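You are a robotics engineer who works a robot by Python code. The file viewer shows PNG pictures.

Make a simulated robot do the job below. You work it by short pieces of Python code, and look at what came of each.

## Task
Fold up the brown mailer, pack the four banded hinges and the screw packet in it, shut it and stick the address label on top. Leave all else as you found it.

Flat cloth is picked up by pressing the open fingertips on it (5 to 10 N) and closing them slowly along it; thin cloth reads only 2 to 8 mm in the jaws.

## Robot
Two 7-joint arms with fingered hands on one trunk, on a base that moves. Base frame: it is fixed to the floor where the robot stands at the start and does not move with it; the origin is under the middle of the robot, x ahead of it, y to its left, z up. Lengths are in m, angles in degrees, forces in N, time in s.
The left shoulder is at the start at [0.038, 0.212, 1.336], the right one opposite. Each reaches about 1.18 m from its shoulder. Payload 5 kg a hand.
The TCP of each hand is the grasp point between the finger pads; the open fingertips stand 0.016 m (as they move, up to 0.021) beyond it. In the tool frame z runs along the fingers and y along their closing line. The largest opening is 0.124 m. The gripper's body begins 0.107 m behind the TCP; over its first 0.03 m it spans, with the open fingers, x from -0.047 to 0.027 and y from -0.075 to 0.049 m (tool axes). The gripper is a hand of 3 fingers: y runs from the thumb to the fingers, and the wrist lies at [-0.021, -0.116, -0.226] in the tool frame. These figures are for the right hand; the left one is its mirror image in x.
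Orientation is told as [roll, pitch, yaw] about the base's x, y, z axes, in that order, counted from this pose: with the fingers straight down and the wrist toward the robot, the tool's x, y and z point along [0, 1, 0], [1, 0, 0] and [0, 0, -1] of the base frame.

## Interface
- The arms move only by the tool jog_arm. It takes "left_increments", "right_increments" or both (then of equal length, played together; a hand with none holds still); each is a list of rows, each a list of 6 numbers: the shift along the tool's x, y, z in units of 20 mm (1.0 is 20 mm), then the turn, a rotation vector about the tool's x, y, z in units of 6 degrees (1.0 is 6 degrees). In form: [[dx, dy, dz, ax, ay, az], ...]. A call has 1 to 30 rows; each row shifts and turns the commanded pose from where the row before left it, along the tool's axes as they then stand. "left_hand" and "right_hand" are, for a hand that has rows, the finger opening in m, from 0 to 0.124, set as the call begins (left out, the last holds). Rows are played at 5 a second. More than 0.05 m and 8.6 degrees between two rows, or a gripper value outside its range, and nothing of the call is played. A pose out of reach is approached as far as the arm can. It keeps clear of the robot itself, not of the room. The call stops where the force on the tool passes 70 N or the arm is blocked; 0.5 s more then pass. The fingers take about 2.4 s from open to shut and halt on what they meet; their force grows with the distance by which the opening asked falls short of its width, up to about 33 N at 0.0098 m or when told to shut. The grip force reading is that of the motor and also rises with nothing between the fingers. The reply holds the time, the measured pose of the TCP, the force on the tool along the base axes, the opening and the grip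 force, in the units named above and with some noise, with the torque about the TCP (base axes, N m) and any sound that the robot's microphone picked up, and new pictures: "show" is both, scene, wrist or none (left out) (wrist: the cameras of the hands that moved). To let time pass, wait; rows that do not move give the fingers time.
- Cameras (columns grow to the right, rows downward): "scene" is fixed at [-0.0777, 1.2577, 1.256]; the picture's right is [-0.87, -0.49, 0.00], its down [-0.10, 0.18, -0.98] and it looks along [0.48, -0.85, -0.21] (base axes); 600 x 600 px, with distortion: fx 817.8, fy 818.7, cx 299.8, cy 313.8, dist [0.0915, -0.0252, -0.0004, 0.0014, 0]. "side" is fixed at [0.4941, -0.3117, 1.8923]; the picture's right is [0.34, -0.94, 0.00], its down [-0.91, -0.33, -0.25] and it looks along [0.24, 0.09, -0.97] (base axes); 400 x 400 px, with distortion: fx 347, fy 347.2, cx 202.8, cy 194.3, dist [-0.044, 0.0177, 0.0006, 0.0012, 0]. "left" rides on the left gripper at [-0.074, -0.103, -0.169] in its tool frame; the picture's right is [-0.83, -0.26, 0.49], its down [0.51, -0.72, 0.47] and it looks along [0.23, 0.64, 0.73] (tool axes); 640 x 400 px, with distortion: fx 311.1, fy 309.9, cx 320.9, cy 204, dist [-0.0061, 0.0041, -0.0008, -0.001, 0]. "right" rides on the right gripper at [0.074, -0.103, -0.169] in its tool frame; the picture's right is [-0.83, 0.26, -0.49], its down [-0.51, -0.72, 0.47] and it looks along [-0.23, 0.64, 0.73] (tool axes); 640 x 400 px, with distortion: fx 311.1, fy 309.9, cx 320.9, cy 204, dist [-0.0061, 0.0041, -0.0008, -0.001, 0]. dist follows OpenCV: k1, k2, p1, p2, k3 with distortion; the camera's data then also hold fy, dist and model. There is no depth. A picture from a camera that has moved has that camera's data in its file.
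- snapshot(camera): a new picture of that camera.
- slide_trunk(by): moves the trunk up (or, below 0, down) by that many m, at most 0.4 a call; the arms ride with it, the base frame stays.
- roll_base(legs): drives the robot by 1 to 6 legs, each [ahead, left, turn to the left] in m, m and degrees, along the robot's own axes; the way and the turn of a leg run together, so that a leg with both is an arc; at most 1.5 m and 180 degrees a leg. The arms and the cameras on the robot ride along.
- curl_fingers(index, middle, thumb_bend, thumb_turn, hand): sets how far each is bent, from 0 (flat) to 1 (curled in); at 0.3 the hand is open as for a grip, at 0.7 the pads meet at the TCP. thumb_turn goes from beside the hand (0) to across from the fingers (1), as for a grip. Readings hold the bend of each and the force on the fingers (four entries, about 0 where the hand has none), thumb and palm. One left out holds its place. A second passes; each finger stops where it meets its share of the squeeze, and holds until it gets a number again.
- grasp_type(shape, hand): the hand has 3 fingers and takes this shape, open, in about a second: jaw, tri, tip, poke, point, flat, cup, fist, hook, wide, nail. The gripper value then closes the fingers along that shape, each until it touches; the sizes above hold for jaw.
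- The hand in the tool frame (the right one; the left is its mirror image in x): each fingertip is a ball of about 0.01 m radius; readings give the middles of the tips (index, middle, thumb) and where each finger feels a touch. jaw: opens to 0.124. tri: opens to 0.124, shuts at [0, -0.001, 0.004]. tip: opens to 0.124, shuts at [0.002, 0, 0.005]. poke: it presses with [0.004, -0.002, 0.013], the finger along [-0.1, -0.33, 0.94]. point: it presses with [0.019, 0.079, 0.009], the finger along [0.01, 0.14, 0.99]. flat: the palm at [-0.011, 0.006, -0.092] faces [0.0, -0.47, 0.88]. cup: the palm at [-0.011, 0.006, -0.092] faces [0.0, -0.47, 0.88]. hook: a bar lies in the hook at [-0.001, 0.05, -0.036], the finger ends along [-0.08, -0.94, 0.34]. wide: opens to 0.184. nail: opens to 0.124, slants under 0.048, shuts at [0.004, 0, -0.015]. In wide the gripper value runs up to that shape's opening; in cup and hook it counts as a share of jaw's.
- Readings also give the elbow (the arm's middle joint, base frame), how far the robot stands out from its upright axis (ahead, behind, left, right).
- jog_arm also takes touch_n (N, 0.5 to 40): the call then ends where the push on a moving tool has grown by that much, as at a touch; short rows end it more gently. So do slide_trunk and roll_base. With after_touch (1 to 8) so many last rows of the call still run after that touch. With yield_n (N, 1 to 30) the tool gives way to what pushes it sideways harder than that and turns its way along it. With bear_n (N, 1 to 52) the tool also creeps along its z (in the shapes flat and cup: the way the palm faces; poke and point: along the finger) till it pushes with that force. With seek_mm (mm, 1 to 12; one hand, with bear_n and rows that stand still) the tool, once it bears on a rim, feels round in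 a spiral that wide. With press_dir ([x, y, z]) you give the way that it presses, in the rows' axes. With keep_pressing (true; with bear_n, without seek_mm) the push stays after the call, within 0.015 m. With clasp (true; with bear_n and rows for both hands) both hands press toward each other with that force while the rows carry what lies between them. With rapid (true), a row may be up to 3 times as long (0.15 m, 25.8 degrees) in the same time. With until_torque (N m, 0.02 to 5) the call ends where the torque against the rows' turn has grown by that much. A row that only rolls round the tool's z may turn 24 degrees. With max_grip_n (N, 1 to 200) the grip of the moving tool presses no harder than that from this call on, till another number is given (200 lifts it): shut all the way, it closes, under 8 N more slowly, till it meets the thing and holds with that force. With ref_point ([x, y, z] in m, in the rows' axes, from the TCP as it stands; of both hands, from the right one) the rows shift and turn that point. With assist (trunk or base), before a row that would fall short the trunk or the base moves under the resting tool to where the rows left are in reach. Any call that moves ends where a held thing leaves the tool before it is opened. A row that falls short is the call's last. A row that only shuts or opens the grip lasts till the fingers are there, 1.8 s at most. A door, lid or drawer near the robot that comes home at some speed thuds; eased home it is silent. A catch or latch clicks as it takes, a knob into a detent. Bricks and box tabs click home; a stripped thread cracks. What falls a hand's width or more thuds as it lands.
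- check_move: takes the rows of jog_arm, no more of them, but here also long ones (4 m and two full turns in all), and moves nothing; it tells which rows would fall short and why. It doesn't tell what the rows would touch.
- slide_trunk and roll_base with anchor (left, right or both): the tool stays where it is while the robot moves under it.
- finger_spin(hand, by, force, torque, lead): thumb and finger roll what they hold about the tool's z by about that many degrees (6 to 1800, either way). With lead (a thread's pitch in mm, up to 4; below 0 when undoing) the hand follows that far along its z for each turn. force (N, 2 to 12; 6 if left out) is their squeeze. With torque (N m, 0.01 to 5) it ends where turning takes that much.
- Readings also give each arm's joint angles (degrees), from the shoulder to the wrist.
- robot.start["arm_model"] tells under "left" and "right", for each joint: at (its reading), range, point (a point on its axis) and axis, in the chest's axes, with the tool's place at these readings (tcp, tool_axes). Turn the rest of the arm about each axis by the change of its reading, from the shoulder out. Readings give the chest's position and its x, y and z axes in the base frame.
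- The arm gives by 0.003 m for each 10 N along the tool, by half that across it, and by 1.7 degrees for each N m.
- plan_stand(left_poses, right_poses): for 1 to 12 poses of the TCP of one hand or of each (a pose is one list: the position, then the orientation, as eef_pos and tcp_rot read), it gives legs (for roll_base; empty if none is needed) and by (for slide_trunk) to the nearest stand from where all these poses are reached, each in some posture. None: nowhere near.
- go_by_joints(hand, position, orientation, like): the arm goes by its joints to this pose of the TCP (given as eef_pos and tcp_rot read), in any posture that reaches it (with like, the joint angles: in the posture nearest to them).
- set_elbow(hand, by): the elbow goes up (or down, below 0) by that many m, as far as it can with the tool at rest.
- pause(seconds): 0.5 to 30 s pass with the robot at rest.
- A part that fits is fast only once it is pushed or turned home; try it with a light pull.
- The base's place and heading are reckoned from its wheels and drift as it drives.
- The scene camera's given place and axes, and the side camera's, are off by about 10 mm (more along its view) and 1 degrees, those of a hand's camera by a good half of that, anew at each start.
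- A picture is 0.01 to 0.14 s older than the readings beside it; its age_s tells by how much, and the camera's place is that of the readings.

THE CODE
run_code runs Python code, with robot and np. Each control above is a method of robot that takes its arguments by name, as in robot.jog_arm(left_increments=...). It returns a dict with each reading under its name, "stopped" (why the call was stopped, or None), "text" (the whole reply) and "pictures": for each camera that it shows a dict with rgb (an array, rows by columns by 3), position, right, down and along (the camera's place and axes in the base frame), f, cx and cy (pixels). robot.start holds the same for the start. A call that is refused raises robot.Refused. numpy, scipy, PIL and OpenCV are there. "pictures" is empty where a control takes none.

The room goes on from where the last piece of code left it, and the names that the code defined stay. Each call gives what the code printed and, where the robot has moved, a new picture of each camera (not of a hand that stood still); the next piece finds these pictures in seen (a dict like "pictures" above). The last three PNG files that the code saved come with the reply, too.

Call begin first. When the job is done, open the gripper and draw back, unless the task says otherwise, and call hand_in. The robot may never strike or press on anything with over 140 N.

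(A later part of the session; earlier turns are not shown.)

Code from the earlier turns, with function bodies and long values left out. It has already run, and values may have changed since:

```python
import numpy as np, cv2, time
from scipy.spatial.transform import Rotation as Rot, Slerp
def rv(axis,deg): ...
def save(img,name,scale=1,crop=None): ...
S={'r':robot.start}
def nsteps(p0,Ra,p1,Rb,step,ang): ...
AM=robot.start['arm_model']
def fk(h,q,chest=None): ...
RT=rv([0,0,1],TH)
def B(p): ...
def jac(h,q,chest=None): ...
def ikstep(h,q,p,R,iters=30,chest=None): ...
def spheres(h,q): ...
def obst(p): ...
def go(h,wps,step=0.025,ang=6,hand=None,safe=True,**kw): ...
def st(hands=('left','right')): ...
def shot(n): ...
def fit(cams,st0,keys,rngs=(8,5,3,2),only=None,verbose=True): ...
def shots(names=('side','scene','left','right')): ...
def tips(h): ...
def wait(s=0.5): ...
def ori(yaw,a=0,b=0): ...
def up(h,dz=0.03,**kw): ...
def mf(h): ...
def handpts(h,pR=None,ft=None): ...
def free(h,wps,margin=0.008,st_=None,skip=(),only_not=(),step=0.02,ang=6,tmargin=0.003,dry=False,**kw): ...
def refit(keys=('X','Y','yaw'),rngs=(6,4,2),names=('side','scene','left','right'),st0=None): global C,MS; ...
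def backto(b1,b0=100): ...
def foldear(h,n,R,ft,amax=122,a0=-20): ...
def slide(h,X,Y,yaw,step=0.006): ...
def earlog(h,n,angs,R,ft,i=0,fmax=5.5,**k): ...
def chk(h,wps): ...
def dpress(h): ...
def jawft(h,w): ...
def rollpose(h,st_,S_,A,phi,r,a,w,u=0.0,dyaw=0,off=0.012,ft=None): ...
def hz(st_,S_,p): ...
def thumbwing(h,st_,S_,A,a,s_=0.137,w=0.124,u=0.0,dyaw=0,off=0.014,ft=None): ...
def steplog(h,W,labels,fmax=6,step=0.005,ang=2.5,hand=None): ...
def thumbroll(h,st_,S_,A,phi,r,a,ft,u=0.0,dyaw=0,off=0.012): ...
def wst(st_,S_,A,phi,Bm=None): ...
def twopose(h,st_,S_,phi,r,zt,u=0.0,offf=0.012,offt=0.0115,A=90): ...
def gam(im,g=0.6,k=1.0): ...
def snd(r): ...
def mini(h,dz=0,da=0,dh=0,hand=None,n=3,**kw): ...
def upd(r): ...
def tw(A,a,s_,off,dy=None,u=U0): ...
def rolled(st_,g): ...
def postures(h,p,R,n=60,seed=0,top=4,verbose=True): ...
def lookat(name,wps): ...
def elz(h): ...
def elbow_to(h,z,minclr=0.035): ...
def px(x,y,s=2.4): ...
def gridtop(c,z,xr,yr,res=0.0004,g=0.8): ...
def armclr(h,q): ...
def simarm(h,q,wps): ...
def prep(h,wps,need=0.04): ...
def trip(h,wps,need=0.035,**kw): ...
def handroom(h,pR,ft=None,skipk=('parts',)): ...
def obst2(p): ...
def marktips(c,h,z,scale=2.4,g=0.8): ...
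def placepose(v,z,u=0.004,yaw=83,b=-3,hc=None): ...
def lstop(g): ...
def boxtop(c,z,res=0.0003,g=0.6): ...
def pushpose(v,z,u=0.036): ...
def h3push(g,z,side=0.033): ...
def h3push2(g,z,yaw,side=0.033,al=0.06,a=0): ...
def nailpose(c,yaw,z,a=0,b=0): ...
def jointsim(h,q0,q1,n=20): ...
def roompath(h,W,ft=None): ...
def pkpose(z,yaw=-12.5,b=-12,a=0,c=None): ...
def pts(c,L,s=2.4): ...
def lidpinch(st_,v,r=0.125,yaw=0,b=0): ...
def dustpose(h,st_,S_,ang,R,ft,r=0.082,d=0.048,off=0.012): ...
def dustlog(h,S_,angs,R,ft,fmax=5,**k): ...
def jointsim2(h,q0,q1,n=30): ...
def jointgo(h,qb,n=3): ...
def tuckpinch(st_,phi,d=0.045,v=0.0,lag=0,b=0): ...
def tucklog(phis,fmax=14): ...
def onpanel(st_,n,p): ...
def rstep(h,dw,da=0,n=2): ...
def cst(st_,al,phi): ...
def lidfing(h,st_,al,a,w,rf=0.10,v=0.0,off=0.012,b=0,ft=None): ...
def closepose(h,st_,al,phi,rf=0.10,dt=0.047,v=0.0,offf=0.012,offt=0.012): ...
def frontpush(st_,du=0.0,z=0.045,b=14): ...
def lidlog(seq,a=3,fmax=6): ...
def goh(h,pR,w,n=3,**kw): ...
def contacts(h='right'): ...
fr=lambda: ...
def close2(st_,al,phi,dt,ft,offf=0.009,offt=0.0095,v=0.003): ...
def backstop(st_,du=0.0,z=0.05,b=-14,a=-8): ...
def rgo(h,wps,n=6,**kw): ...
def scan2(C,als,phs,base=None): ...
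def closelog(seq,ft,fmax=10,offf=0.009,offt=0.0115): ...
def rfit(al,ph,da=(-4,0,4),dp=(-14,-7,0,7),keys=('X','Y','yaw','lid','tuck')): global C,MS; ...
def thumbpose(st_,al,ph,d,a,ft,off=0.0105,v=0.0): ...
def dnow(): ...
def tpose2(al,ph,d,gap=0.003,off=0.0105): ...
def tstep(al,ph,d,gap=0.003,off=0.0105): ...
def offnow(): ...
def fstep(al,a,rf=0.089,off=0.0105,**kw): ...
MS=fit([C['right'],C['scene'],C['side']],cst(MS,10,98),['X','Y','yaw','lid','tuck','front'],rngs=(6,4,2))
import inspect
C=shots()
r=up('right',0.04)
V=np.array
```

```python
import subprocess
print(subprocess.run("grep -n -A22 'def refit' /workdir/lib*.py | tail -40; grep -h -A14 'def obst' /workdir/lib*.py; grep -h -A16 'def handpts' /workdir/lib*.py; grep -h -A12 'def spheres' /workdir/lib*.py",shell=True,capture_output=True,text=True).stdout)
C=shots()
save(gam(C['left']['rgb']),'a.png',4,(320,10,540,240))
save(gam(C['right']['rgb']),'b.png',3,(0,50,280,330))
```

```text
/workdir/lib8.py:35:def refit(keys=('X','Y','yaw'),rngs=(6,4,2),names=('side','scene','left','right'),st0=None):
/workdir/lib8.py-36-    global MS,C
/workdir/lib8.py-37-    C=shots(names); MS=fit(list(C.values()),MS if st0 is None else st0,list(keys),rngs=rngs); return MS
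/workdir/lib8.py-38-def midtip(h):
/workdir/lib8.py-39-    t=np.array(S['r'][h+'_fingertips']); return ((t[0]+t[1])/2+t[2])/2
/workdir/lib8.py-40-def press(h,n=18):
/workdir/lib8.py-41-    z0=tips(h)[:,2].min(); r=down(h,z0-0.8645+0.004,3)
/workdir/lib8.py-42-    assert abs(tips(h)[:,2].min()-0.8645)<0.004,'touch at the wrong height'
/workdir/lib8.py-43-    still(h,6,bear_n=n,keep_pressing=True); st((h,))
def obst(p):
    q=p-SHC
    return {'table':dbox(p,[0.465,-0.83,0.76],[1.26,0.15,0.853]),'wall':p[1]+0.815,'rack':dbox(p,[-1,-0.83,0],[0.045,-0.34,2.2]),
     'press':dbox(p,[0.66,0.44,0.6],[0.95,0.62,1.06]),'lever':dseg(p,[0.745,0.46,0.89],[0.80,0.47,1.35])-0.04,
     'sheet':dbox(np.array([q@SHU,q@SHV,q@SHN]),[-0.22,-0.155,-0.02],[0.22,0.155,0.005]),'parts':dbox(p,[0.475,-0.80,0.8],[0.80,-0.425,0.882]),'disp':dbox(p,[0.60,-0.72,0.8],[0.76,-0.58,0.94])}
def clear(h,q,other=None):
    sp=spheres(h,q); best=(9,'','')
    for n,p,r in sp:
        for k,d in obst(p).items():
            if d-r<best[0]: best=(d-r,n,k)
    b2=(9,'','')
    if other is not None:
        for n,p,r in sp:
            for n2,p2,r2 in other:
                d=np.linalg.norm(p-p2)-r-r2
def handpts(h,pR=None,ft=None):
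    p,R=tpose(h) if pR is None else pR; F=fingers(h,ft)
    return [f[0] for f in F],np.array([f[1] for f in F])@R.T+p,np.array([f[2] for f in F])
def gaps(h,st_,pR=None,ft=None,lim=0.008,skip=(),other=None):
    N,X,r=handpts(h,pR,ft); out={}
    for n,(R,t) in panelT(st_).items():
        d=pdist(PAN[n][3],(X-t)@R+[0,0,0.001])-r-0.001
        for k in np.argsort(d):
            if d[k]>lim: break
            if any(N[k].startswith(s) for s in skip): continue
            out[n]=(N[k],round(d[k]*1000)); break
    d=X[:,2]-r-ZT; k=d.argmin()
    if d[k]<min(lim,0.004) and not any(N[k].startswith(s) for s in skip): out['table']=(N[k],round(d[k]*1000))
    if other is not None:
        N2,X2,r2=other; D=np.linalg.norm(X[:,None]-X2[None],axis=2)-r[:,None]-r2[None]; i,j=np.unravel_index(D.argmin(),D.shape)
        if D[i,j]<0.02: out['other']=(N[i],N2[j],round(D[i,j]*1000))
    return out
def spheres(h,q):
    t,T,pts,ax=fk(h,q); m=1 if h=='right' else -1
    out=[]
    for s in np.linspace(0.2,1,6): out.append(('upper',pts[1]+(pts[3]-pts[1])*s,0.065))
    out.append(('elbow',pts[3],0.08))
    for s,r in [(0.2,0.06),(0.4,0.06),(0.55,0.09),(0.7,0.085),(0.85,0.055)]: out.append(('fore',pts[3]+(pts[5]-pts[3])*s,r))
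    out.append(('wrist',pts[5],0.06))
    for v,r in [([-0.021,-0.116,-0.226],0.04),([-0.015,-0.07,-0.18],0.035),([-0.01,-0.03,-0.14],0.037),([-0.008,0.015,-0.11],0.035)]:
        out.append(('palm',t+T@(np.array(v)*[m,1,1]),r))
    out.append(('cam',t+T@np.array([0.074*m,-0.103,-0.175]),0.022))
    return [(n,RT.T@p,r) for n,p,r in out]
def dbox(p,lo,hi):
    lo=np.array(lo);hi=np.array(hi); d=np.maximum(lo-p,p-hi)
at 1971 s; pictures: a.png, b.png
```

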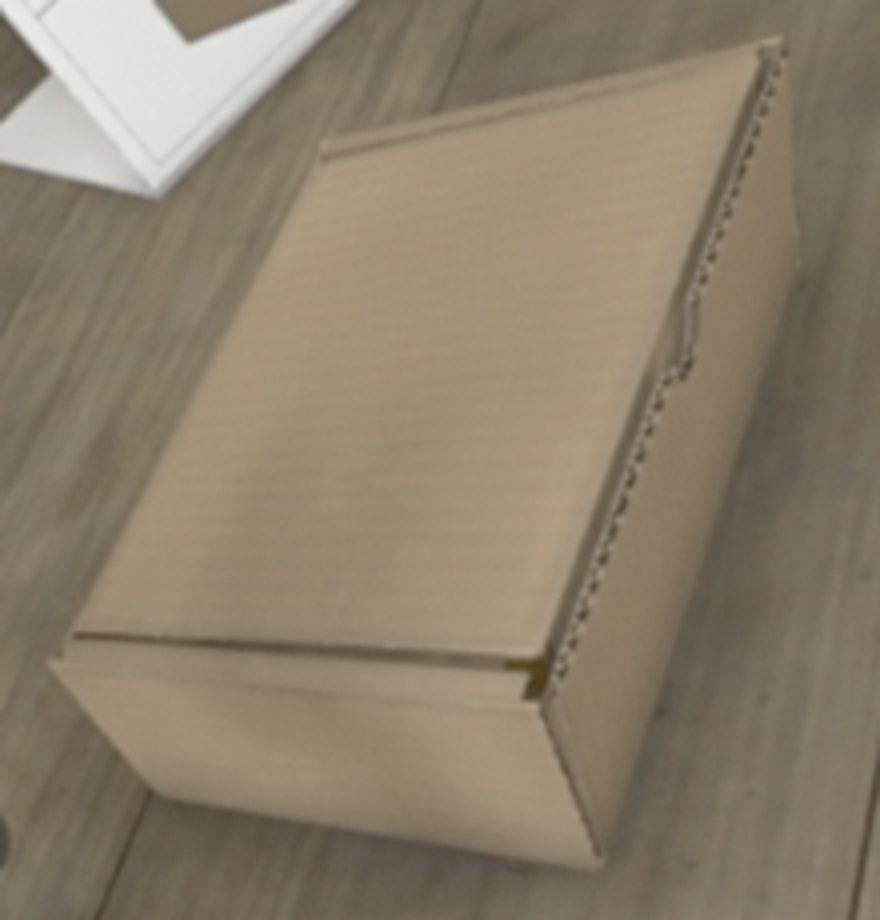

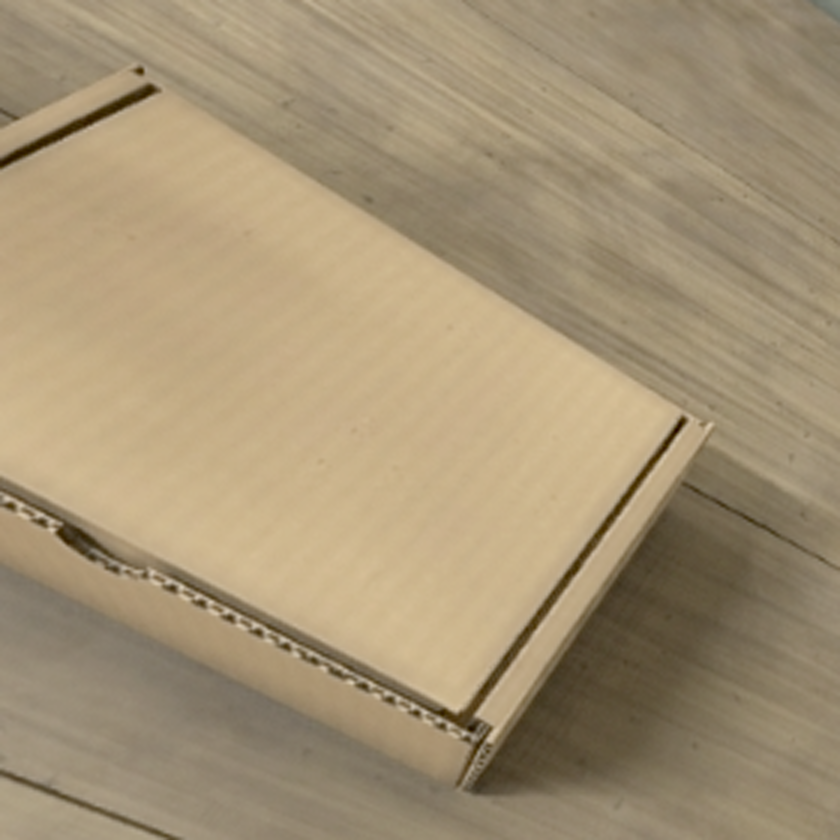

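```python
MS0=dict(MS)
print(refit(('X','Y','yaw','lid','back','front'),(3,1.5),names=('side','left','right')))
for yaw,a in [(0,-60),(0,-70),(-20,-60),(-20,-70),(-35,-65)]:
    print(yaw,a); postures('right',V([0.607,-0.629,0.925]),ori(yaw,a,0),n=40,top=3)
    postures('right',V([0.72,-0.125,0.955]),ori(yaw-3,a,0),n=40,top=3)
```

```text
fit {'X': 0.7712, 'Y': -0.1103, 'yaw': -3.0, 'lid': 94.2, 'back': 89.4, 'front': 91.1} n [239, 358, 322] med 0.38
{'X': 0.7711751861741747, 'Y': -0.11025180378224769, 'yaw': -2.958476800936999, 'front': 91.05071218491811, 'fearL': 94.30703866921051, 'fearR': 91.0166946201486, 'back': 89.35088009529464, 'lid': 94.19155499527113, 'tuck': 90, 'bearR': 88.43866760794789, 'bearL': 90.47145829371863, 'sideL': 90, 'stripL': 90, 'innerL': 90, 'sideR': 90, 'stripR': 90, 'innerR': 90, 'dustL': 91.05541680375805, 'dustR': 91.28945970216904}
0 -60
  clr 0.028 ('elbow', 'rack') marg 42 q=[30, 93, -77, 102, 94, 70, -10] el=[ 0.15 -0.68  1.33]
  clr 0.008 ('elbow', 'rack') marg 25 q=[78, 94, -122, 102, 92, 67, -10] el=[ 0.13 -0.68  1.32]
  clr -0.040 ('elbow', 'rack') marg 33 q=[5, 10, 53, 102, 103, -49, -79] el=[ 0.07 -0.31  0.87]
  clr 0.054 ('wrist', 'table') marg 20 q=[40, 48, -70, 124, -60, -74, 96] el=[ 0.29 -0.54  1.03]
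  clr 0.054 ('wrist', 'table') marg 20 q=[40, 48, -70, 124, -60, -74, 96] el=[ 0.29 -0.54  1.03]
  clr 0.054 ('wrist', 'table') marg 20 q=[39, 48, -68, 124, -61, -73, 96] el=[ 0.29 -0.54  1.02]
0 -70
  clr 0.043 ('upper', 'rack') marg 23 q=[75, 88, -124, 97, 92, 83, -9] el=[ 0.17 -0.68  1.3 ]
  clr 0.033 ('elbow', 'rack') marg 34 q=[12, 88, -59, 97, 91, 81, -9] el=[ 0.16 -0.68  1.29]
  clr 0.006 ('elbow', 'rack') marg 38 q=[-28, 85, -15, 97, 87, 76, -9] el=[ 0.13 -0.68  1.27]
  clr 0.010 ('wrist', 'table') marg 25 q=[37, 46, -69, 119, -75, -74, 103] el=[ 0.28 -0.53  1.01]
  clr 0.010 ('wrist', 'table') marg 25 q=[38, 46, -70, 119, -75, -74, 103] el=[ 0.29 -0.53  1.01]
  clr 0.010 ('wrist', 'table') marg 25 q=[39, 47, -72, 119, -74, -75, 104] el=[ 0.29 -0.53  1.02]
-20 -60
  clr 0.042 ('upper', 'rack') marg 21 q=[-15, 92, -32, 111, -63, -80, 151] el=[ 0.17 -0.68  1.32]
  clr 0.037 ('elbow', 'rack') marg 21 q=[8, 91, -53, 111, -63, -79, 151] el=[ 0.16 -0.68  1.31]
  clr 0.034 ('elbow', 'rack') marg 21 q=[23, 91, -68, 111, -63, -79, 151] el=[ 0.16 -0.68  1.31]
  clr 0.054 ('wrist', 'table') marg 9 q=[0, -14, -12, 120, -92, -27, 70] el=[ 0.05 -0.08  0.88]
  clr 0.054 ('fore', 'table') marg 7 q=[59, 39, -91, 120, -52, -108, 95] el=[ 0.41 -0.48  1.05]
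  clr 0.054 ('wrist', 'table') marg 8 q=[-1, -15, -11, 120, -93, -26, 70] el=[ 0.04 -0.07  0.89]
-20 -70
  clr 0.048 ('upper', 'rack') marg 19 q=[65, 86, -114, 106, -68, -91, 153] el=[ 0.18 -0.68  1.28]
  clr 0.048 ('upper', 'rack') marg 19 q=[65, 86, -114, 106, -68, -91, 153] el=[ 0.18 -0.68  1.28]
  clr 0.045 ('upper', 'rack') marg 19 q=[52, 86, -99, 106, -69, -90, 153] el=[ 0.18 -0.68  1.28]
  clr 0.010 ('wrist', 'table') marg 24 q=[3, 1, -21, 115, -105, -42, 90] el=[ 0.07 -0.2   0.86]
  clr 0.008 ('elbow', 'rack') marg 29 q=[8, 11, -30, 115, -97, -53, 87] el=[ 0.11 -0.28  0.86]
  clr 0.005 ('fore', 'table') marg 29 q=[24, 29, -52, 115, -82, -79, 87] el=[ 0.23 -0.41  0.91]
-35 -65
  clr 0.034 ('wrist', 'parts') marg 23 q=[25, 84, -68, 113, -54, -92, 139] el=[ 0.17 -0.68  1.26]
  clr 0.034 ('wrist', 'parts') marg 22 q=[29, 84, -72, 113, -54, -93, 139] el=[ 0.17 -0.68  1.26]
  clr 0.034 ('wrist', 'parts') marg 22 q=[31, 84, -73, 113, -54, -93, 139] el=[ 0.17 -0.68  1.26]
  clr 0.014 ('fore', 'table') marg 22 q=[10, -1, -28, 112, -99, -62, 78] el=[ 0.12 -0.18  0.86]
  clr -0.002 ('fore', 'table') marg 24 q=[27, 20, -52, 112, -81, -91, 78] el=[ 0.25 -0.34  0.89]
  clr 0.016 ('fore', 'table') marg 1 q=[49, 30, -78, 112, -65, -114, 85] el=[ 0.38 -0.41  0.97]
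at 1971 s; pictures: none, as the robot has not moved
```

```python
MS.update(lid=90,back=90,front=90)
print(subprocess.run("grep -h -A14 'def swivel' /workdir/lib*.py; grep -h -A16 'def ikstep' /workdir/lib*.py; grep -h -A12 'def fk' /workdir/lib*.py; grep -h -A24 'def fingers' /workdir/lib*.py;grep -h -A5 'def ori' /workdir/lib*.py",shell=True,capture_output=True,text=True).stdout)
print(AM['right']['range'])
print({k:v for k,v in S['r'].items() if 'stand' in k or 'base' in k or 'chest' in k or 'trunk' in k})
```

```text
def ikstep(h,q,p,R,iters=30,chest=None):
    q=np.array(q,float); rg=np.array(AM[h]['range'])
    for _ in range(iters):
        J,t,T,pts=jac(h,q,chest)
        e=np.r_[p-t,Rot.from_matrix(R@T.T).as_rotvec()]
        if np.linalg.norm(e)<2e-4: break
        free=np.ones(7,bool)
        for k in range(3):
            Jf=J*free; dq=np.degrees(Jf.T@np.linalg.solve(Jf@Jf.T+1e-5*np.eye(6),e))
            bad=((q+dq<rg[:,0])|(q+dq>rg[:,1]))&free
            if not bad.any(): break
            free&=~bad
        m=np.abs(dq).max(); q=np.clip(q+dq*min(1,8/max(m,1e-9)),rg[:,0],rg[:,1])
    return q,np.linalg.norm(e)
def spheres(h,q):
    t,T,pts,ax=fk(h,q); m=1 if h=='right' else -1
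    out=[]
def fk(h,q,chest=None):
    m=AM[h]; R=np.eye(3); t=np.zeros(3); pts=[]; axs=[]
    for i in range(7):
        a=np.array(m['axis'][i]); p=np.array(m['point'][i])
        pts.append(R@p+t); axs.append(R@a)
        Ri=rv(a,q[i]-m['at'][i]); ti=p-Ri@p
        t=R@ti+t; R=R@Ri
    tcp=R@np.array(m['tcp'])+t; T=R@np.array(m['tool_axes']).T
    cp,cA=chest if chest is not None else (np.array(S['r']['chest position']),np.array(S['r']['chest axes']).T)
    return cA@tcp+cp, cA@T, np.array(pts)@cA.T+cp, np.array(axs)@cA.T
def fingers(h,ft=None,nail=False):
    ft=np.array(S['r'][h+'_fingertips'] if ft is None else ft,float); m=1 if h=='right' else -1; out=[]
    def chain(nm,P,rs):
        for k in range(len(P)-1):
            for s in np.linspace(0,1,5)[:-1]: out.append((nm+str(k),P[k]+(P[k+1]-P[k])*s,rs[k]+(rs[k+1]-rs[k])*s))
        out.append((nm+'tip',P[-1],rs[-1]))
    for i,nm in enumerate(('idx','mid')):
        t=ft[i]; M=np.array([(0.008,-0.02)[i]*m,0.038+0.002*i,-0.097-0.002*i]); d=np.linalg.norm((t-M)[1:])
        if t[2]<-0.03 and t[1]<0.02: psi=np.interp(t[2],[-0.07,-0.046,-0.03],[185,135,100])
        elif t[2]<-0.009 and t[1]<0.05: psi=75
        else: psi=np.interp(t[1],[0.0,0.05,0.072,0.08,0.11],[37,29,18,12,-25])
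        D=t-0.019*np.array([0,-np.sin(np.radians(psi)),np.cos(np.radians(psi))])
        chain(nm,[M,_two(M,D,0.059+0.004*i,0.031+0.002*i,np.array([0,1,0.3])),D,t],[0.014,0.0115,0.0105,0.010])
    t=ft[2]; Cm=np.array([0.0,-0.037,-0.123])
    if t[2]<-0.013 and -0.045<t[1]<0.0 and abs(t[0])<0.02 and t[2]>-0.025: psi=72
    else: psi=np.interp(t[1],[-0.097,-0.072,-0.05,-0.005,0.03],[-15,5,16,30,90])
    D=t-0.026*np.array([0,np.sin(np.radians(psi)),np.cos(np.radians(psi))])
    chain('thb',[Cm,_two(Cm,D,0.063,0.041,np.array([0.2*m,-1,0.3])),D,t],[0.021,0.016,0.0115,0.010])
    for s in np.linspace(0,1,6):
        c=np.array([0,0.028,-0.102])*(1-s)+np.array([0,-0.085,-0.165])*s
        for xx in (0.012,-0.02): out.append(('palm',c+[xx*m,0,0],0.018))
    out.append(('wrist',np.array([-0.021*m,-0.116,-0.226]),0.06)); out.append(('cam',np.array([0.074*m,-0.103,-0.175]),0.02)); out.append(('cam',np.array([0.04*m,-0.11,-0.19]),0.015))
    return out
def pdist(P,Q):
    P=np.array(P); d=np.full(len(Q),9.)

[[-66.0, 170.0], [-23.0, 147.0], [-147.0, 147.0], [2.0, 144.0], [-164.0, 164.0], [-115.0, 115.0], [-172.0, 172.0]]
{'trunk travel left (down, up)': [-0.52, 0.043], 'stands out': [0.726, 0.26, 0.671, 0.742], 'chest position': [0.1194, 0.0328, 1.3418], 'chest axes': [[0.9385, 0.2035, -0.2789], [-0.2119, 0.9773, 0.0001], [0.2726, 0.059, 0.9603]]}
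at 1971 s; pictures: none, as the robot has not moved
```

```python
def nullsweep(h,q,p,R,n=80,step=4):
    rg=np.array(AM[h]['range']); q0,e=ikstep(h,q,B(p),RT@R,iters=100); out=[]
    if e>1e-3: return out
    for sg in (1,-1):
        q=q0.copy(); prev=None; seq=[]
        for k in range(n):
            J=jac(h,q,None)[0]; nv=np.linalg.svd(J)[2][-1]
            if prev is None: nv=nv*sg
            elif nv@prev<0: nv=-nv
            prev=nv; q,e=ikstep(h,q+nv*step,B(p),RT@R,iters=10)
            if e>1e-3 or np.minimum(q-rg[:,0],rg[:,1]-q).min()<2: break
            seq.append(q.copy())
        out=(seq[::-1]+[q0]) if sg==1 else out+seq
    return out
def clr2(h,q,sh=np.zeros(3)):
    best=(9,)
    for nm,c,r in spheres(h,q):
        if nm in('upper','elbow','fore'):
            for k,d in obst(c+sh).items():
                if k=='parts': continue
                best=min(best,(round(d-r,3),nm,k))
    return best
rg=np.array(AM['right']['range'])
for sh in ([0,0,0],[0,0.12,0],[0.05,0.12,0]):
  sh=V(sh,float)
  for yaw,a in [(0,-65),(-15,-65),(-30,-65)]:
    print('shift',sh,'yaw',yaw,'a',a)
    L=nullsweep('right',[30,85,-70,110,-60,-85,140],V([0.607,-0.629,0.925])-sh,ori(yaw,a,0))
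    for q in L[::7]:
        c=clr2('right',q,sh)
        if c[0]>0.02: print('   ',c,np.round(q).astype(int).tolist(),np.round(RT.T@fk('right',q)[2][3]+sh,2),int(np.minimum(q-rg[:,0],rg[:,1]-q).min()))
```

```text
shift [0. 0. 0.] yaw 0 a -65
    (np.float64(0.033), 'elbow', 'rack') [26, 91, -74, 100, -87, -76, 171] [ 0.16 -0.68  1.31] 1
shift [0. 0. 0.] yaw -15 a -65
    (np.float64(0.041), 'elbow', 'rack') [97, 89, -144, 107, -71, -82, 156] [ 0.17 -0.68  1.3 ] 2
    (np.float64(0.039), 'elbow', 'rack') [77, 89, -124, 107, -71, -81, 156] [ 0.16 -0.68  1.3 ] 15
    (np.float64(0.037), 'elbow', 'rack') [58, 90, -105, 107, -71, -81, 156] [ 0.16 -0.68  1.3 ] 16
    (np.float64(0.036), 'elbow', 'rack') [38, 90, -85, 107, -71, -81, 156] [ 0.16 -0.68  1.3 ] 16
    (np.float64(0.035), 'elbow', 'rack') [18, 89, -65, 107, -72, -81, 156] [ 0.16 -0.68  1.3 ] 16
    (np.float64(0.033), 'elbow', 'rack') [-2, 89, -45, 107, -72, -81, 156] [ 0.16 -0.68  1.3 ] 16
    (np.float64(0.029), 'elbow', 'rack') [-21, 89, -25, 107, -72, -80, 156] [ 0.15 -0.68  1.3 ] 16
shift [0. 0. 0.] yaw -30 a -65
    (np.float64(0.053), 'upper', 'rack') [96, 84, -144, 112, -54, -95, 146] [ 0.21 -0.68  1.29] 2
    (np.float64(0.05), 'upper', 'rack') [77, 85, -124, 112, -56, -92, 145] [ 0.19 -0.68  1.29] 22
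    (np.float64(0.047), 'upper', 'rack') [58, 86, -103, 112, -57, -91, 144] [ 0.18 -0.68  1.28] 23
    (np.float64(0.044), 'upper', 'rack') [39, 86, -83, 112, -58, -90, 143] [ 0.17 -0.68  1.28] 25
    (np.float64(0.038), 'elbow', 'rack') [19, 86, -63, 112, -58, -89, 143] [ 0.16 -0.68  1.27] 26
    (np.float64(0.025), 'elbow', 'rack') [1, 84, -42, 112, -60, -87, 141] [ 0.15 -0.68  1.26] 28
shift [0.   0.12 0.  ] yaw 0 a -65
shift [0.   0.12 0.  ] yaw -15 a -65
    (np.float64(0.033), 'elbow', 'rack') [26, 91, -73, 93, -74, -77, 171] [ 0.16 -0.56  1.31] 0
shift [0.   0.12 0.  ] yaw -30 a -65
    (np.float64(0.042), 'elbow', 'rack') [98, 89, -143, 100, -58, -83, 157] [ 0.17 -0.56  1.3 ] 3
    (np.float64(0.04), 'elbow', 'rack') [78, 89, -123, 100, -58, -82, 157] [ 0.16 -0.56  1.3 ] 15
    (np.float64(0.038), 'elbow', 'rack') [58, 89, -103, 100, -58, -82, 157] [ 0.16 -0.56  1.3 ] 15
    (np.float64(0.037), 'elbow', 'rack') [39, 89, -83, 100, -58, -82, 157] [ 0.16 -0.56  1.3 ] 15
    (np.float64(0.036), 'elbow', 'rack') [19, 89, -63, 100, -58, -82, 157] [ 0.16 -0.56  1.3 ] 15
    (np.float64(0.034), 'elbow', 'rack') [-1, 89, -43, 100, -59, -81, 156] [ 0.16 -0.56  1.3 ] 15
    (np.float64(0.03), 'elbow', 'rack') [-20, 89, -23, 100, -59, -81, 156] [ 0.15 -0.56  1.3 ] 15
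shift [0.05 0.12 0.  ] yaw 0 a -65
shift [0.05 0.12 0.  ] yaw -15 a -65
shift [0.05 0.12 0.  ] yaw -30 a -65
    (np.float64(0.053), 'elbow', 'rack') [96, 94, -144, 102, -62, -84, 158] [ 0.18 -0.56  1.31] 3
    (np.float64(0.064), 'elbow', 'rack') [76, 93, -125, 102, -61, -85, 159] [ 0.19 -0.56  1.31] 13
    (np.float64(0.071), 'elbow', 'rack') [56, 92, -106, 102, -60, -86, 159] [ 0.2  -0.56  1.32] 12
    (np.float64(0.077), 'elbow', 'rack') [36, 92, -86, 102, -59, -87, 159] [ 0.2  -0.56  1.32] 12
    (np.float64(0.082), 'elbow', 'rack') [16, 92, -67, 102, -59, -88, 160] [ 0.21 -0.56  1.32] 12
    (np.float64(0.09), 'elbow', 'rack') [-5, 93, -47, 102, -58, -89, 161] [ 0.22 -0.56  1.33] 11
    (np.float64(0.103), 'upper', 'rack') [-25, 95, -29, 102, -56, -90, 162] [ 0.23 -0.56  1.33] 10
    (np.float64(0.108), 'fore', 'table') [-45, 102, -16, 102, -50, -97, 167] [ 0.29 -0.56  1.35] 5
at 1971 s; pictures: none, as the robot has not moved
```

```python
from scipy.optimize import least_squares
def ikel(h,q,p,R,el,w=0.05):
    rg=np.array(AM[h]['range']); pB=B(p); RB=RT@R; eB=B(el); q=np.clip(np.array(q,float),rg[:,0]+.1,rg[:,1]-.1); q00=q.copy()
    def f(q):
        t,T,pts,_=fk(h,q); return np.r_[t-pB,0.3*Rot.from_matrix(RB@T.T).as_rotvec(),w*(pts[3]-eB),1e-6*(q-q00)]
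    s=least_squares(f,q,bounds=(rg[:,0],rg[:,1]),x_scale=30,max_nfev=80); q,e=ikstep(h,s.x,pB,RB)
    return q,e
def circle(h,q,p,R,angs):
    m=1 if h=='right' else -1
    sh=RT.T@fk(h,q)[2][1]; wr=p+R@V([-0.021*m,-0.116,-0.226]); ax=(wr-sh)/np.linalg.norm(wr-sh)
    e1=V([0,0,1.])-ax*ax[2]; e1/=np.linalg.norm(e1); e2=np.cross(ax,e1)
    return [(sh+wr)/2+0.37*(np.cos(np.radians(a))*e1+np.sin(np.radians(a))*e2) for a in angs]
for yaw,a in [(0,-65),(-15,-65),(-30,-65),(-15,-75)]:
    print('yaw',yaw,'a',a); p=V([0.607,-0.629,0.925]); R=ori(yaw,a,0)
    angs=[0,15,30,45,60,75]
    for an,el in zip(angs,circle('right',S['r']['right_joint angles'],p,R,angs)):
        for q0 in ([-20,100,-30,105,-60,-90,150],[-20,100,-30,105,100,85,-10]):
            q,e=ikel('right',q0,p,R,el)
            if e<1e-3: print('  ',an,clr2('right',q),np.round(q).astype(int).tolist(),np.round(RT.T@fk('right',q)[2][3],2),int(np.minimum(q-rg[:,0],rg[:,1]-q).min()))
```

```text
yaw 0 a -65
   0 (np.float64(0.057), 'upper', 'rack') [-47, 100, -10, 100, -79, -87, 172] [ 0.23 -0.68  1.34] 0
   0 (np.float64(0.08), 'fore', 'wall') [-58, 116, -14, 100, 115, 103, -3] [ 0.35 -0.64  1.36] 8
   15 (np.float64(0.057), 'upper', 'rack') [-47, 100, -10, 100, -79, -87, 172] [ 0.23 -0.68  1.34] 0
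   15 (np.float64(0.065), 'upper', 'rack') [-51, 105, -10, 100, 105, 92, -7] [ 0.27 -0.67  1.35] 14
   30 (np.float64(0.049), 'upper', 'rack') [-38, 94, -13, 100, -84, -80, 171] [ 0.19 -0.68  1.32] 0
   30 (np.float64(0.049), 'upper', 'rack') [-38, 94, -13, 100, 96, 80, -9] [ 0.19 -0.68  1.32] 28
   45 (np.float64(0.021), 'elbow', 'rack') [101, 92, -147, 100, -89, -74, 171] [ 0.15 -0.68  1.31] 0
   45 (np.float64(0.021), 'elbow', 'rack') [101, 92, -147, 100, 91, 74, -9] [ 0.15 -0.68  1.31] 0
   60 (np.float64(0.021), 'elbow', 'rack') [101, 92, -147, 100, -89, -74, 171] [ 0.15 -0.68  1.31] 0
   60 (np.float64(0.021), 'elbow', 'rack') [101, 92, -147, 100, 91, 74, -9] [ 0.15 -0.68  1.31] 0
   75 (np.float64(0.021), 'elbow', 'rack') [101, 92, -147, 100, -89, -74, 171] [ 0.15 -0.68  1.31] 0
   75 (np.float64(0.021), 'elbow', 'rack') [101, 92, -147, 100, 91, 74, -9] [ 0.15 -0.68  1.31] 0
yaw -15 a -65
   0 (np.float64(0.041), 'elbow', 'rack') [99, 89, -147, 107, -71, -82, 156] [ 0.17 -0.68  1.3 ] 0
   0 (np.float64(0.041), 'elbow', 'rack') [99, 89, -147, 107, 109, 82, -24] [ 0.17 -0.68  1.3 ] 0
   15 (np.float64(0.041), 'elbow', 'rack') [99, 89, -147, 107, -71, -82, 156] [ 0.17 -0.68  1.3 ] 0
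   15 (np.float64(0.041), 'elbow', 'rack') [99, 89, -147, 107, 109, 82, -24] [ 0.17 -0.68  1.3 ] 0
   30 (np.float64(0.041), 'elbow', 'rack') [100, 89, -147, 107, -71, -82, 156] [ 0.17 -0.68  1.3 ] 0
   30 (np.float64(0.041), 'elbow', 'rack') [100, 89, -147, 107, 109, 82, -24] [ 0.17 -0.68  1.3 ] 0
   45 (np.float64(0.004), 'elbow', 'rack') [-39, 85, -4, 107, -75, -76, 154] [ 0.13 -0.68  1.28] 17
   45 (np.float64(0.004), 'elbow', 'rack') [-39, 85, -4, 107, 105, 76, -26] [ 0.13 -0.68  1.28] 26
   60 (np.float64(-0.068), 'elbow', 'rack') [-39, 74, 5, 107, -82, -64, 152] [ 0.06 -0.66  1.23] 20
   60 (np.float64(-0.068), 'elbow', 'rack') [-39, 74, 5, 107, 98, 64, -28] [ 0.06 -0.66  1.23] 27
   75 (np.float64(-0.127), 'elbow', 'rack') [-34, 62, 11, 107, -90, -52, 151] [-0.   -0.63  1.17] 21
   75 (np.float64(-0.127), 'elbow', 'rack') [-34, 62, 11, 107, 90, 52, -29] [-0.   -0.63  1.17] 31
yaw -30 a -65
   0 (np.float64(0.054), 'upper', 'rack') [98, 83, -147, 112, -54, -95, 147] [ 0.21 -0.68  1.3 ] 0
   0 (np.float64(0.054), 'upper', 'rack') [98, 83, -147, 112, 126, 95, -33] [ 0.21 -0.68  1.3 ] 0
   15 (np.float64(0.054), 'upper', 'rack') [98, 83, -147, 112, -54, -95, 147] [ 0.21 -0.68  1.3 ] 0
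   15 (np.float64(0.054), 'upper', 'rack') [98, 83, -147, 112, 126, 95, -33] [ 0.21 -0.68  1.3 ] 0
   30 (np.float64(0.054), 'upper', 'rack') [98, 83, -147, 112, -54, -95, 147] [ 0.21 -0.68  1.3 ] 0
   30 (np.float64(0.054), 'upper', 'rack') [98, 83, -147, 112, 126, 95, -33] [ 0.21 -0.68  1.3 ] 0
   45 (np.float64(0.046), 'upper', 'rack') [49, 86, -94, 112, -57, -91, 144] [ 0.18 -0.68  1.28] 24
   45 (np.float64(0.046), 'upper', 'rack') [49, 86, -94, 112, 123, 91, -36] [ 0.18 -0.68  1.28] 24
   60 (np.float64(-0.026), 'elbow', 'rack') [-23, 77, -13, 112, -64, -79, 137] [ 0.1  -0.67  1.23] 32
   60 (np.float64(-0.026), 'elbow', 'rack') [-23, 77, -13, 112, 116, 79, -43] [ 0.1  -0.67  1.23] 32
   75 (np.float64(-0.092), 'elbow', 'rack') [-27, 66, 0, 112, -71, -67, 132] [ 0.03 -0.64  1.17] 32
   75 (np.float64(-0.092), 'elbow', 'rack') [-27, 66, 0, 112, 109, 67, -48] [ 0.03 -0.64  1.17] 32
yaw -15 a -75
   0 (np.float64(0.057), 'upper', 'rack') [92, 81, -147, 101, -70, -99, 160] [ 0.23 -0.67  1.28] 0
   0 (np.float64(0.057), 'upper', 'rack') [92, 81, -147, 101, 110, 99, -20] [ 0.23 -0.67  1.28] 0
   15 (np.float64(0.057), 'upper', 'rack') [92, 81, -147, 101, -70, -99, 160] [ 0.23 -0.67  1.28] 0
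   15 (np.float64(0.057), 'upper', 'rack') [92, 81, -147, 101, 110, 99, -20] [ 0.23 -0.67  1.28] 0
   30 (np.float64(0.056), 'upper', 'rack') [89, 82, -143, 101, -71, -98, 159] [ 0.22 -0.67  1.28] 3
   30 (np.float64(0.056), 'upper', 'rack') [89, 82, -143, 101, 109, 98, -21] [ 0.22 -0.67  1.28] 3
   45 (np.float64(0.018), 'elbow', 'rack') [-1, 83, -44, 101, -80, -86, 156] [ 0.14 -0.68  1.25] 15
   45 (np.float64(0.018), 'elbow', 'rack') [-1, 83, -44, 101, 100, 86, -24] [ 0.14 -0.68  1.25] 28
   60 (np.float64(-0.053), 'elbow', 'rack') [-24, 72, -10, 101, -89, -74, 155] [ 0.07 -0.66  1.2 ] 16
   60 (np.float64(-0.053), 'elbow', 'rack') [-24, 72, -10, 101, 91, 74, -25] [ 0.07 -0.66  1.2 ] 40
   75 (np.float64(-0.111), 'elbow', 'rack') [-26, 61, 2, 101, -98, -62, 156] [ 0.01 -0.62  1.14] 16
   75 (np.float64(-0.11), 'elbow', 'rack') [-26, 61, 2, 101, 82, 62, -24] [ 0.01 -0.62  1.14] 39
at 1971 s; pictures: none, as the robot has not moved
```

```python
def lori(yawL,tilt,psi): return rv([0,0,1],yawL)@rv([0,1,0],tilt)@rv([0,0,1],psi)@ori(0,-90,0)
print(np.round(lori(0,25,0)-ori(0,-65,0),3).max())
def simpath(h,q,W,verbose=True):
    q=np.array(q,float); rg=np.array(AM[h]['range'])
    for p,R in W:
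        t,T,_,_=fk(h,q); n=nsteps(t,T,B(p),RT@R,0.02,6); w=Rot.from_matrix(T.T@RT@R).as_rotvec(); c=(9,); em=0; mg=99; hw=(9,)
        for i in range(1,n+1):
            q,e=ikstep(h,q,t+(B(p)-t)*i/n,T@Rot.from_rotvec(w*i/n).as_matrix()); em=max(em,e); c=min(c,clr2(h,q)); mg=min(mg,np.minimum(q-rg[:,0],rg[:,1]-q).min())
            for nm,cc,r in spheres(h,q):
                if nm in('wrist','palm','cam'): hw=min(hw,(round(obst(cc)['table']-r,3),nm))
        if verbose: print(np.round(p,3),(float(c[0]),)+c[1:],(float(hw[0]),hw[1]),'e%.4f mg%d'%(em,mg),np.round(q).astype(int).tolist(),np.round(RT.T@fk(h,q)[2][3],2))
    return q
for psi,tl in [(-20,22),(-28,20)]:
    print(psi,tl)
    W=[(V([0.70,-0.33,1.06]),lori(0,60,psi/2)),(V([0.66,-0.42,1.02]),lori(0,tl+10,psi)),(V([0.56,-0.58,0.98]),lori(0,tl,psi)),(V([0.57,-0.615,0.925]),lori(0,tl,psi)),(V([0.607,-0.629,0.925]),lori(0,tl,psi)),
       (V([0.56,-0.62,0.98]),lori(0,tl,psi)),(V([0.66,-0.40,1.02]),lori(0,tl,psi)),(V([0.72,-0.125,1.02]),lori(-3,tl,psi)),(V([0.72,-0.125,0.965]),lori(-3,tl,psi))]
    simpath('right',S['r']['right_joint angles'],W)
```

```text
-0.0
-20 22
[ 0.7  -0.33  1.06] (0.059, 'upper', 'rack') (0.272, 'cam') e0.0002 mg4 [59, 80, -63, 140, 1, -67, 79] [ 0.23 -0.67  1.26]
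[ 0.66 -0.42  1.02] (0.05, 'upper', 'rack') (0.131, 'cam') e0.0002 mg3 [43, 83, -73, 133, -53, -80, 109] [ 0.19 -0.68  1.26]
[ 0.56 -0.58  0.98] (0.024, 'elbow', 'rack') (0.088, 'cam') e0.0000 mg11 [33, 94, -83, 120, -72, -91, 141] [ 0.15 -0.68  1.33]
[ 0.57  -0.615  0.925] (0.027, 'elbow', 'rack') (0.047, 'cam') e0.0000 mg24 [32, 89, -83, 110, -73, -90, 146] [ 0.16 -0.68  1.29]
[ 0.607 -0.629  0.925] (0.038, 'elbow', 'rack') (0.016, 'cam') e0.0000 mg25 [34, 87, -81, 106, -72, -86, 147] [ 0.17 -0.68  1.28]
[ 0.56 -0.62  0.98] (0.02, 'elbow', 'rack') (0.034, 'cam') e0.0000 mg25 [33, 95, -83, 116, -72, -90, 146] [ 0.14 -0.68  1.35]
[ 0.66 -0.4   1.02] (0.022, 'elbow', 'rack') (0.083, 'cam') e0.0000 mg14 [41, 78, -75, 130, -64, -87, 112] [ 0.21 -0.67  1.22]
[ 0.72  -0.125  1.02 ] (0.056, 'upper', 'rack') (0.082, 'wrist') e0.0000 mg13 [48, 39, -76, 123, -66, -96, 79] [ 0.36 -0.48  1.01]
[ 0.72  -0.125  0.965] (0.022, 'fore', 'table') (0.027, 'wrist') e0.0000 mg18 [46, 38, -78, 118, -69, -96, 84] [ 0.35 -0.47  1.  ]
-28 20
[ 0.7  -0.33  1.06] (0.062, 'upper', 'rack') (0.265, 'cam') e0.0001 mg3 [60, 78, -65, 140, 0, -73, 76] [ 0.25 -0.67  1.25]
[ 0.66 -0.42  1.02] (0.054, 'upper', 'rack') (0.116, 'cam') e0.0001 mg3 [44, 79, -74, 133, -53, -89, 101] [ 0.21 -0.67  1.23]
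[ 0.56 -0.58  0.98] (0.032, 'elbow', 'rack') (0.067, 'cam') e0.0000 mg12 [33, 90, -83, 120, -69, -97, 133] [ 0.16 -0.68  1.31]
[ 0.57  -0.615  0.925] (0.035, 'elbow', 'rack') (0.024, 'cam') e0.0000 mg17 [33, 86, -83, 110, -69, -96, 138] [ 0.17 -0.68  1.27]
[ 0.607 -0.629  0.925] (0.043, 'upper', 'rack') (-0.005, 'cam') e0.0000 mg20 [35, 84, -81, 107, -68, -92, 139] [ 0.17 -0.68  1.26]
[ 0.56 -0.62  0.98] (0.027, 'elbow', 'rack') (0.013, 'cam') e0.0000 mg19 [33, 92, -83, 117, -68, -96, 138] [ 0.15 -0.68  1.32]
[ 0.66 -0.4   1.02] (0.03, 'elbow', 'rack') (0.064, 'cam') e0.0000 mg15 [42, 73, -76, 129, -65, -95, 104] [ 0.23 -0.65  1.19]
[ 0.72  -0.125  1.02 ] (0.049, 'fore', 'table') (0.07, 'wrist') e0.0000 mg11 [49, 35, -77, 120, -70, -103, 74] [ 0.37 -0.45  1.  ]
[ 0.72  -0.125  0.965] (0.008, 'fore', 'table') (0.015, 'wrist') e0.0000 mg12 [47, 34, -79, 114, -72, -103, 80] [ 0.36 -0.45  0.98]
at 1971 s; pictures: none, as the robot has not moved
```

```python
print({k:v for k,v in robot.start.items() if 'stand' in k or 'base' in k})
print([k for k in S['r'].keys()])
def simpath(h,q,W,sh=(0,0,0),verbose=True):
    sh=V(sh,float); q=np.array(q,float); rg=np.array(AM[h]['range'])
    for p,R in W:
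        p=p-sh
        t,T,_,_=fk(h,q); n=nsteps(t,T,B(p),RT@R,0.02,6); w=Rot.from_matrix(T.T@RT@R).as_rotvec(); c=(9,); em=0; mg=99; hw=(9,)
        for i in range(1,n+1):
            q,e=ikstep(h,q,t+(B(p)-t)*i/n,T@Rot.from_rotvec(w*i/n).as_matrix()); em=max(em,e); c=min(c,clr2(h,q,sh)); mg=min(mg,np.minimum(q-rg[:,0],rg[:,1]-q).min())
            for nm,cc,r in spheres(h,q):
                if nm in('wrist','palm','cam'): hw=min(hw,(round(obst(cc+sh)['table']-r,3),nm))
        if verbose: print(np.round(p+sh,3),(float(c[0]),)+c[1:],(float(hw[0]),hw[1]),'e%.4f mg%d'%(em,mg),np.round(q).astype(int).tolist(),np.round(RT.T@fk(h,q)[2][3]+sh,2))
    return q
for sh in [(0.04,0,0),(0.04,0.06,0),(0.04,-0.0,0.04)]:
  for psi,tl in [(-15,22)]:
    print(sh,psi,tl)
    W=[(V([0.78,-0.30,1.0]),lori(0,60,psi/2)),(V([0.72,-0.38,0.99]),lori(0,tl+10,psi)),(V([0.58,-0.58,0.96]),lori(0,tl,psi)),(V([0.57,-0.615,0.925]),lori(0,tl,psi)),(V([0.607,-0.629,0.925]),lori(0,tl,psi)),
       (V([0.58,-0.62,0.98]),lori(0,tl,psi)),(V([0.70,-0.40,1.0]),lori(0,tl,psi)),(V([0.72,-0.125,1.0]),lori(-3,tl,psi)),(V([0.72,-0.125,0.965]),lori(-3,tl,psi))]
    simpath('right',S['r']['right_joint angles'],W,sh)
```

```text
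{'stands out': [0.759, 0.26, 0.437, 0.712]}
['stopped', 'text', 't', 'left_eef_pos', 'left_tcp_rot', 'left_force', 'left_wrist_torque', 'left_grip_width', 'left_grip_force', 'left_shape', 'left_bend', 'left_finger forces', 'left_fingertips', 'left_joint angles', 'left_elbow', 'right_eef_pos', 'right_tcp_rot', 'right_force', 'right_wrist_torque', 'right_grip_width', 'right_grip_force', 'right_shape', 'right_bend', 'right_finger forces', 'right_fingertips', 'right_joint angles', 'right_elbow', 'trunk travel left (down, up)', 'robot x, y, heading', 'stands out', 'chest position', 'chest axes', 'pictures', 'arm_model', "left joints allow a turn about the tool's z of", 'left_mean force', 'right_mean force', "right joints allow a turn about the tool's z of", 'the right upper arm leant on something, up to 29 N', 'stops so far', 'stopped in row 5 (right hand)', 'the right upper arm leant on something, up to 8 N', 'the right upper arm leant on something, up to 7 N', 'the right upper arm leant on something, up to 9 N', 'the right upper arm leant on something, up to 28 N', 'stopped in row 4 (right hand)', 'the right upper arm leant on something, up to 22 N', 'taken', 'left_touch', 'stopped in row 2 (left hand)', 'stopped in row 8 (left hand)', 'stopped in row 9 (left hand)', 'stopped in row 10 (left hand)', 'stopped in row 3 (left hand)', 'left_still pressing with', 'right_touch', 'stopped in row 8 (right hand)', 'stopped in row 6 (right hand)', 'stopped in row 7 (left hand)', 'right_still pressing with', 'stopped in row 6 (left hand)', 'stopped in row 7 (right hand)', 'stopped in row 2 (right hand)', 'stopped in row 3 (right hand)', 'heard', 'stopped in row 11 (right hand)', 'right hand out of reach, approached as far as the arm can', 'stopped in row 13 (right hand)', 'stopped in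 row 9 (right hand)', 'stopped in row 12 (right hand)', 'stopped in row 1 (right hand)']
(0.04, 0, 0) -15 22
[ 0.78 -0.3   1.  ] (0.083, 'elbow', 'wall') (0.215, 'cam') e0.0002 mg11 [56, 72, -65, 132, -4, -65, 80] [ 0.31 -0.65  1.21]
[ 0.72 -0.38  0.99] (0.07, 'elbow', 'wall') (0.097, 'wrist') e0.0002 mg10 [39, 78, -70, 130, -55, -76, 109] [ 0.25 -0.67  1.22]
[ 0.58 -0.58  0.96] (0.05, 'elbow', 'wall') (0.066, 'cam') e0.0000 mg14 [26, 94, -80, 117, -77, -92, 147] [ 0.19 -0.68  1.33]
[ 0.57  -0.615  0.925] (0.051, 'elbow', 'wall') (0.058, 'cam') e0.0000 mg19 [25, 91, -81, 110, -78, -93, 152] [ 0.19 -0.68  1.31]
[ 0.607 -0.629  0.925] (0.051, 'elbow', 'wall') (0.026, 'cam') e0.0000 mg18 [27, 90, -79, 107, -77, -88, 153] [ 0.2  -0.68  1.3 ]
[ 0.58 -0.62  0.98] (0.05, 'elbow', 'wall') (0.041, 'cam') e0.0000 mg18 [26, 97, -80, 115, -76, -90, 153] [ 0.18 -0.68  1.36]
[ 0.7 -0.4  1. ] (0.05, 'elbow', 'wall') (0.064, 'wrist') e0.0000 mg16 [35, 78, -71, 127, -68, -82, 118] [ 0.24 -0.67  1.22]
[ 0.72  -0.125  1.   ] (0.048, 'fore', 'table') (0.063, 'wrist') e0.0000 mg13 [41, 42, -74, 126, -71, -91, 82] [ 0.35 -0.5   1.  ]
[ 0.72  -0.125  0.965] (0.022, 'fore', 'table') (0.028, 'wrist') e0.0000 mg19 [39, 41, -75, 123, -73, -91, 86] [ 0.34 -0.5   0.99]
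(0.04, 0.06, 0) -15 22
[ 0.78 -0.3   1.  ] (0.108, 'upper', 'rack') (0.215, 'cam') e0.0001 mg13 [55, 78, -64, 130, -4, -56, 83] [ 0.27 -0.61  1.25]
[ 0.72 -0.38  0.99] (0.091, 'upper', 'rack') (0.097, 'wrist') e0.0001 mg13 [38, 84, -70, 127, -57, -72, 118] [ 0.23 -0.62  1.26]
[ 0.58 -0.58  0.96] (0.061, 'elbow', 'rack') (0.066, 'cam') e0.0000 mg16 [27, 96, -81, 111, -77, -90, 155] [ 0.19 -0.62  1.35]
[ 0.57  -0.615  0.925] (0.063, 'elbow', 'rack') (0.058, 'cam') e0.0000 mg11 [26, 93, -83, 103, -78, -91, 160] [ 0.19 -0.62  1.32]
[ 0.607 -0.629  0.925] (0.067, 'elbow', 'rack') (0.026, 'cam') e0.0000 mg11 [28, 91, -80, 100, -77, -86, 161] [ 0.19 -0.62  1.31]
[ 0.58 -0.62  0.98] (0.057, 'elbow', 'rack') (0.041, 'cam') e0.0000 mg11 [27, 98, -81, 108, -76, -89, 160] [ 0.18 -0.62  1.37]
[ 0.7 -0.4  1. ] (0.057, 'elbow', 'rack') (0.064, 'wrist') e0.0000 mg14 [36, 84, -72, 124, -68, -81, 127] [ 0.22 -0.62  1.26]
[ 0.72  -0.125  1.   ] (0.061, 'fore', 'table') (0.063, 'wrist') e0.0000 mg14 [40, 50, -73, 128, -69, -90, 88] [ 0.33 -0.49  1.04]
[ 0.72  -0.125  0.965] (0.035, 'fore', 'table') (0.028, 'wrist') e0.0000 mg17 [39, 49, -74, 124, -71, -90, 92] [ 0.32 -0.48  1.03]
(0.04, -0.0, 0.04) -15 22
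[ 0.78 -0.3   1.  ] (0.085, 'elbow', 'wall') (0.215, 'cam') e0.0001 mg13 [53, 70, -66, 129, -9, -63, 82] [ 0.31 -0.64  1.23]
[ 0.72 -0.38  0.99] (0.078, 'elbow', 'wall') (0.097, 'wrist') e0.0002 mg13 [36, 75, -70, 126, -59, -76, 111] [ 0.25 -0.66  1.23]
[ 0.58 -0.58  0.96] (0.052, 'elbow', 'wall') (0.066, 'cam') e0.0000 mg18 [23, 89, -78, 112, -78, -92, 148] [ 0.2  -0.68  1.33]
[ 0.57  -0.615  0.925] (0.053, 'elbow', 'wall') (0.058, 'cam') e0.0000 mg19 [22, 87, -79, 105, -79, -93, 153] [ 0.2  -0.68  1.31]
[ 0.607 -0.629  0.925] (0.055, 'elbow', 'wall') (0.026, 'cam') e0.0000 mg17 [24, 86, -77, 102, -78, -89, 154] [ 0.2  -0.68  1.31]
[ 0.58 -0.62  0.98] (0.051, 'elbow', 'wall') (0.041, 'cam') e0.0000 mg18 [23, 93, -78, 111, -77, -91, 153] [ 0.19 -0.68  1.36]
[ 0.7 -0.4  1. ] (0.051, 'elbow', 'wall') (0.064, 'wrist') e0.0000 mg21 [33, 75, -71, 123, -71, -83, 120] [ 0.24 -0.66  1.23]
[ 0.72  -0.125  1.   ] (0.057, 'fore', 'table') (0.063, 'wrist') e0.0000 mg18 [38, 41, -74, 122, -74, -90, 86] [ 0.33 -0.49  1.02]
[ 0.72  -0.125  0.965] (0.032, 'fore', 'table') (0.028, 'wrist') e0.0000 mg24 [37, 40, -75, 118, -76, -90, 90] [ 0.33 -0.49  1.02]
at 1971 s; pictures: none, as the robot has not moved
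```

```python
print(S['r']['robot x, y, heading'])
sh=V([0.04,0.04,0])
for h in ('left','right'): print(h,clr2(h,S['r'][h+'_joint angles']),clr2(h,S['r'][h+'_joint angles'],sh))
C=shots(); MSb=fit([C['left'],C['right']],MS,['X','Y','yaw'],rngs=(3,1.5))
r=upd(robot.roll_base(legs=[[0.04,0.04,0]])); print(r['stopped'],r['robot x, y, heading'],[k for k in r if 'leant' in k]); st()
wait(1.0)
C=shots(); MSa=fit([C['left'],C['right']],MS,['X','Y','yaw'],rngs=(6,3,1.5))
```

```text
[0.1016, 0.0292, 12.4]
left (np.float64(0.094), 'fore', 'lever') (np.float64(0.039), 'fore', 'lever')
right (np.float64(0.074), 'upper', 'rack') (np.float64(0.127), 'upper', 'rack')
fit {'X': 0.7705, 'Y': -0.1104, 'yaw': -3.1} n [370, 321] med 0.54
None [0.1303, 0.0765, 12.3] []
t=1972.5 stop=None
  L p=[0.7966 0.162  1.0017] rpy=[  0.   -5.  -47.9] F=[ 0.1 -0.9  0.9] w=0.0608 g=0.1 ff=[0.0, 0.0, 0.1, 0.0, 0.0, 0.0] el=[0.46 0.63 1.23] q=[84, 56, -78, 116, 66, -48, 14]
  R p=[ 0.7613 -0.2581  1.0606] rpy=[-0.2  0.1 -0.1] F=[ 0.  -0.8 -0.8] w=0.0444 g=0.1 ff=[0.1, 0.0, 0.0, 0.0, 0.0, 0.1] el=[ 0.35 -0.61  1.25] q=[73, 71, -59, 126, 51, -74, 56]
fit {'X': 0.7718, 'Y': -0.1099, 'yaw': -3.0} n [335, 298] med 0.74
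at 1974 s; pictures: scene, right, left, side
```

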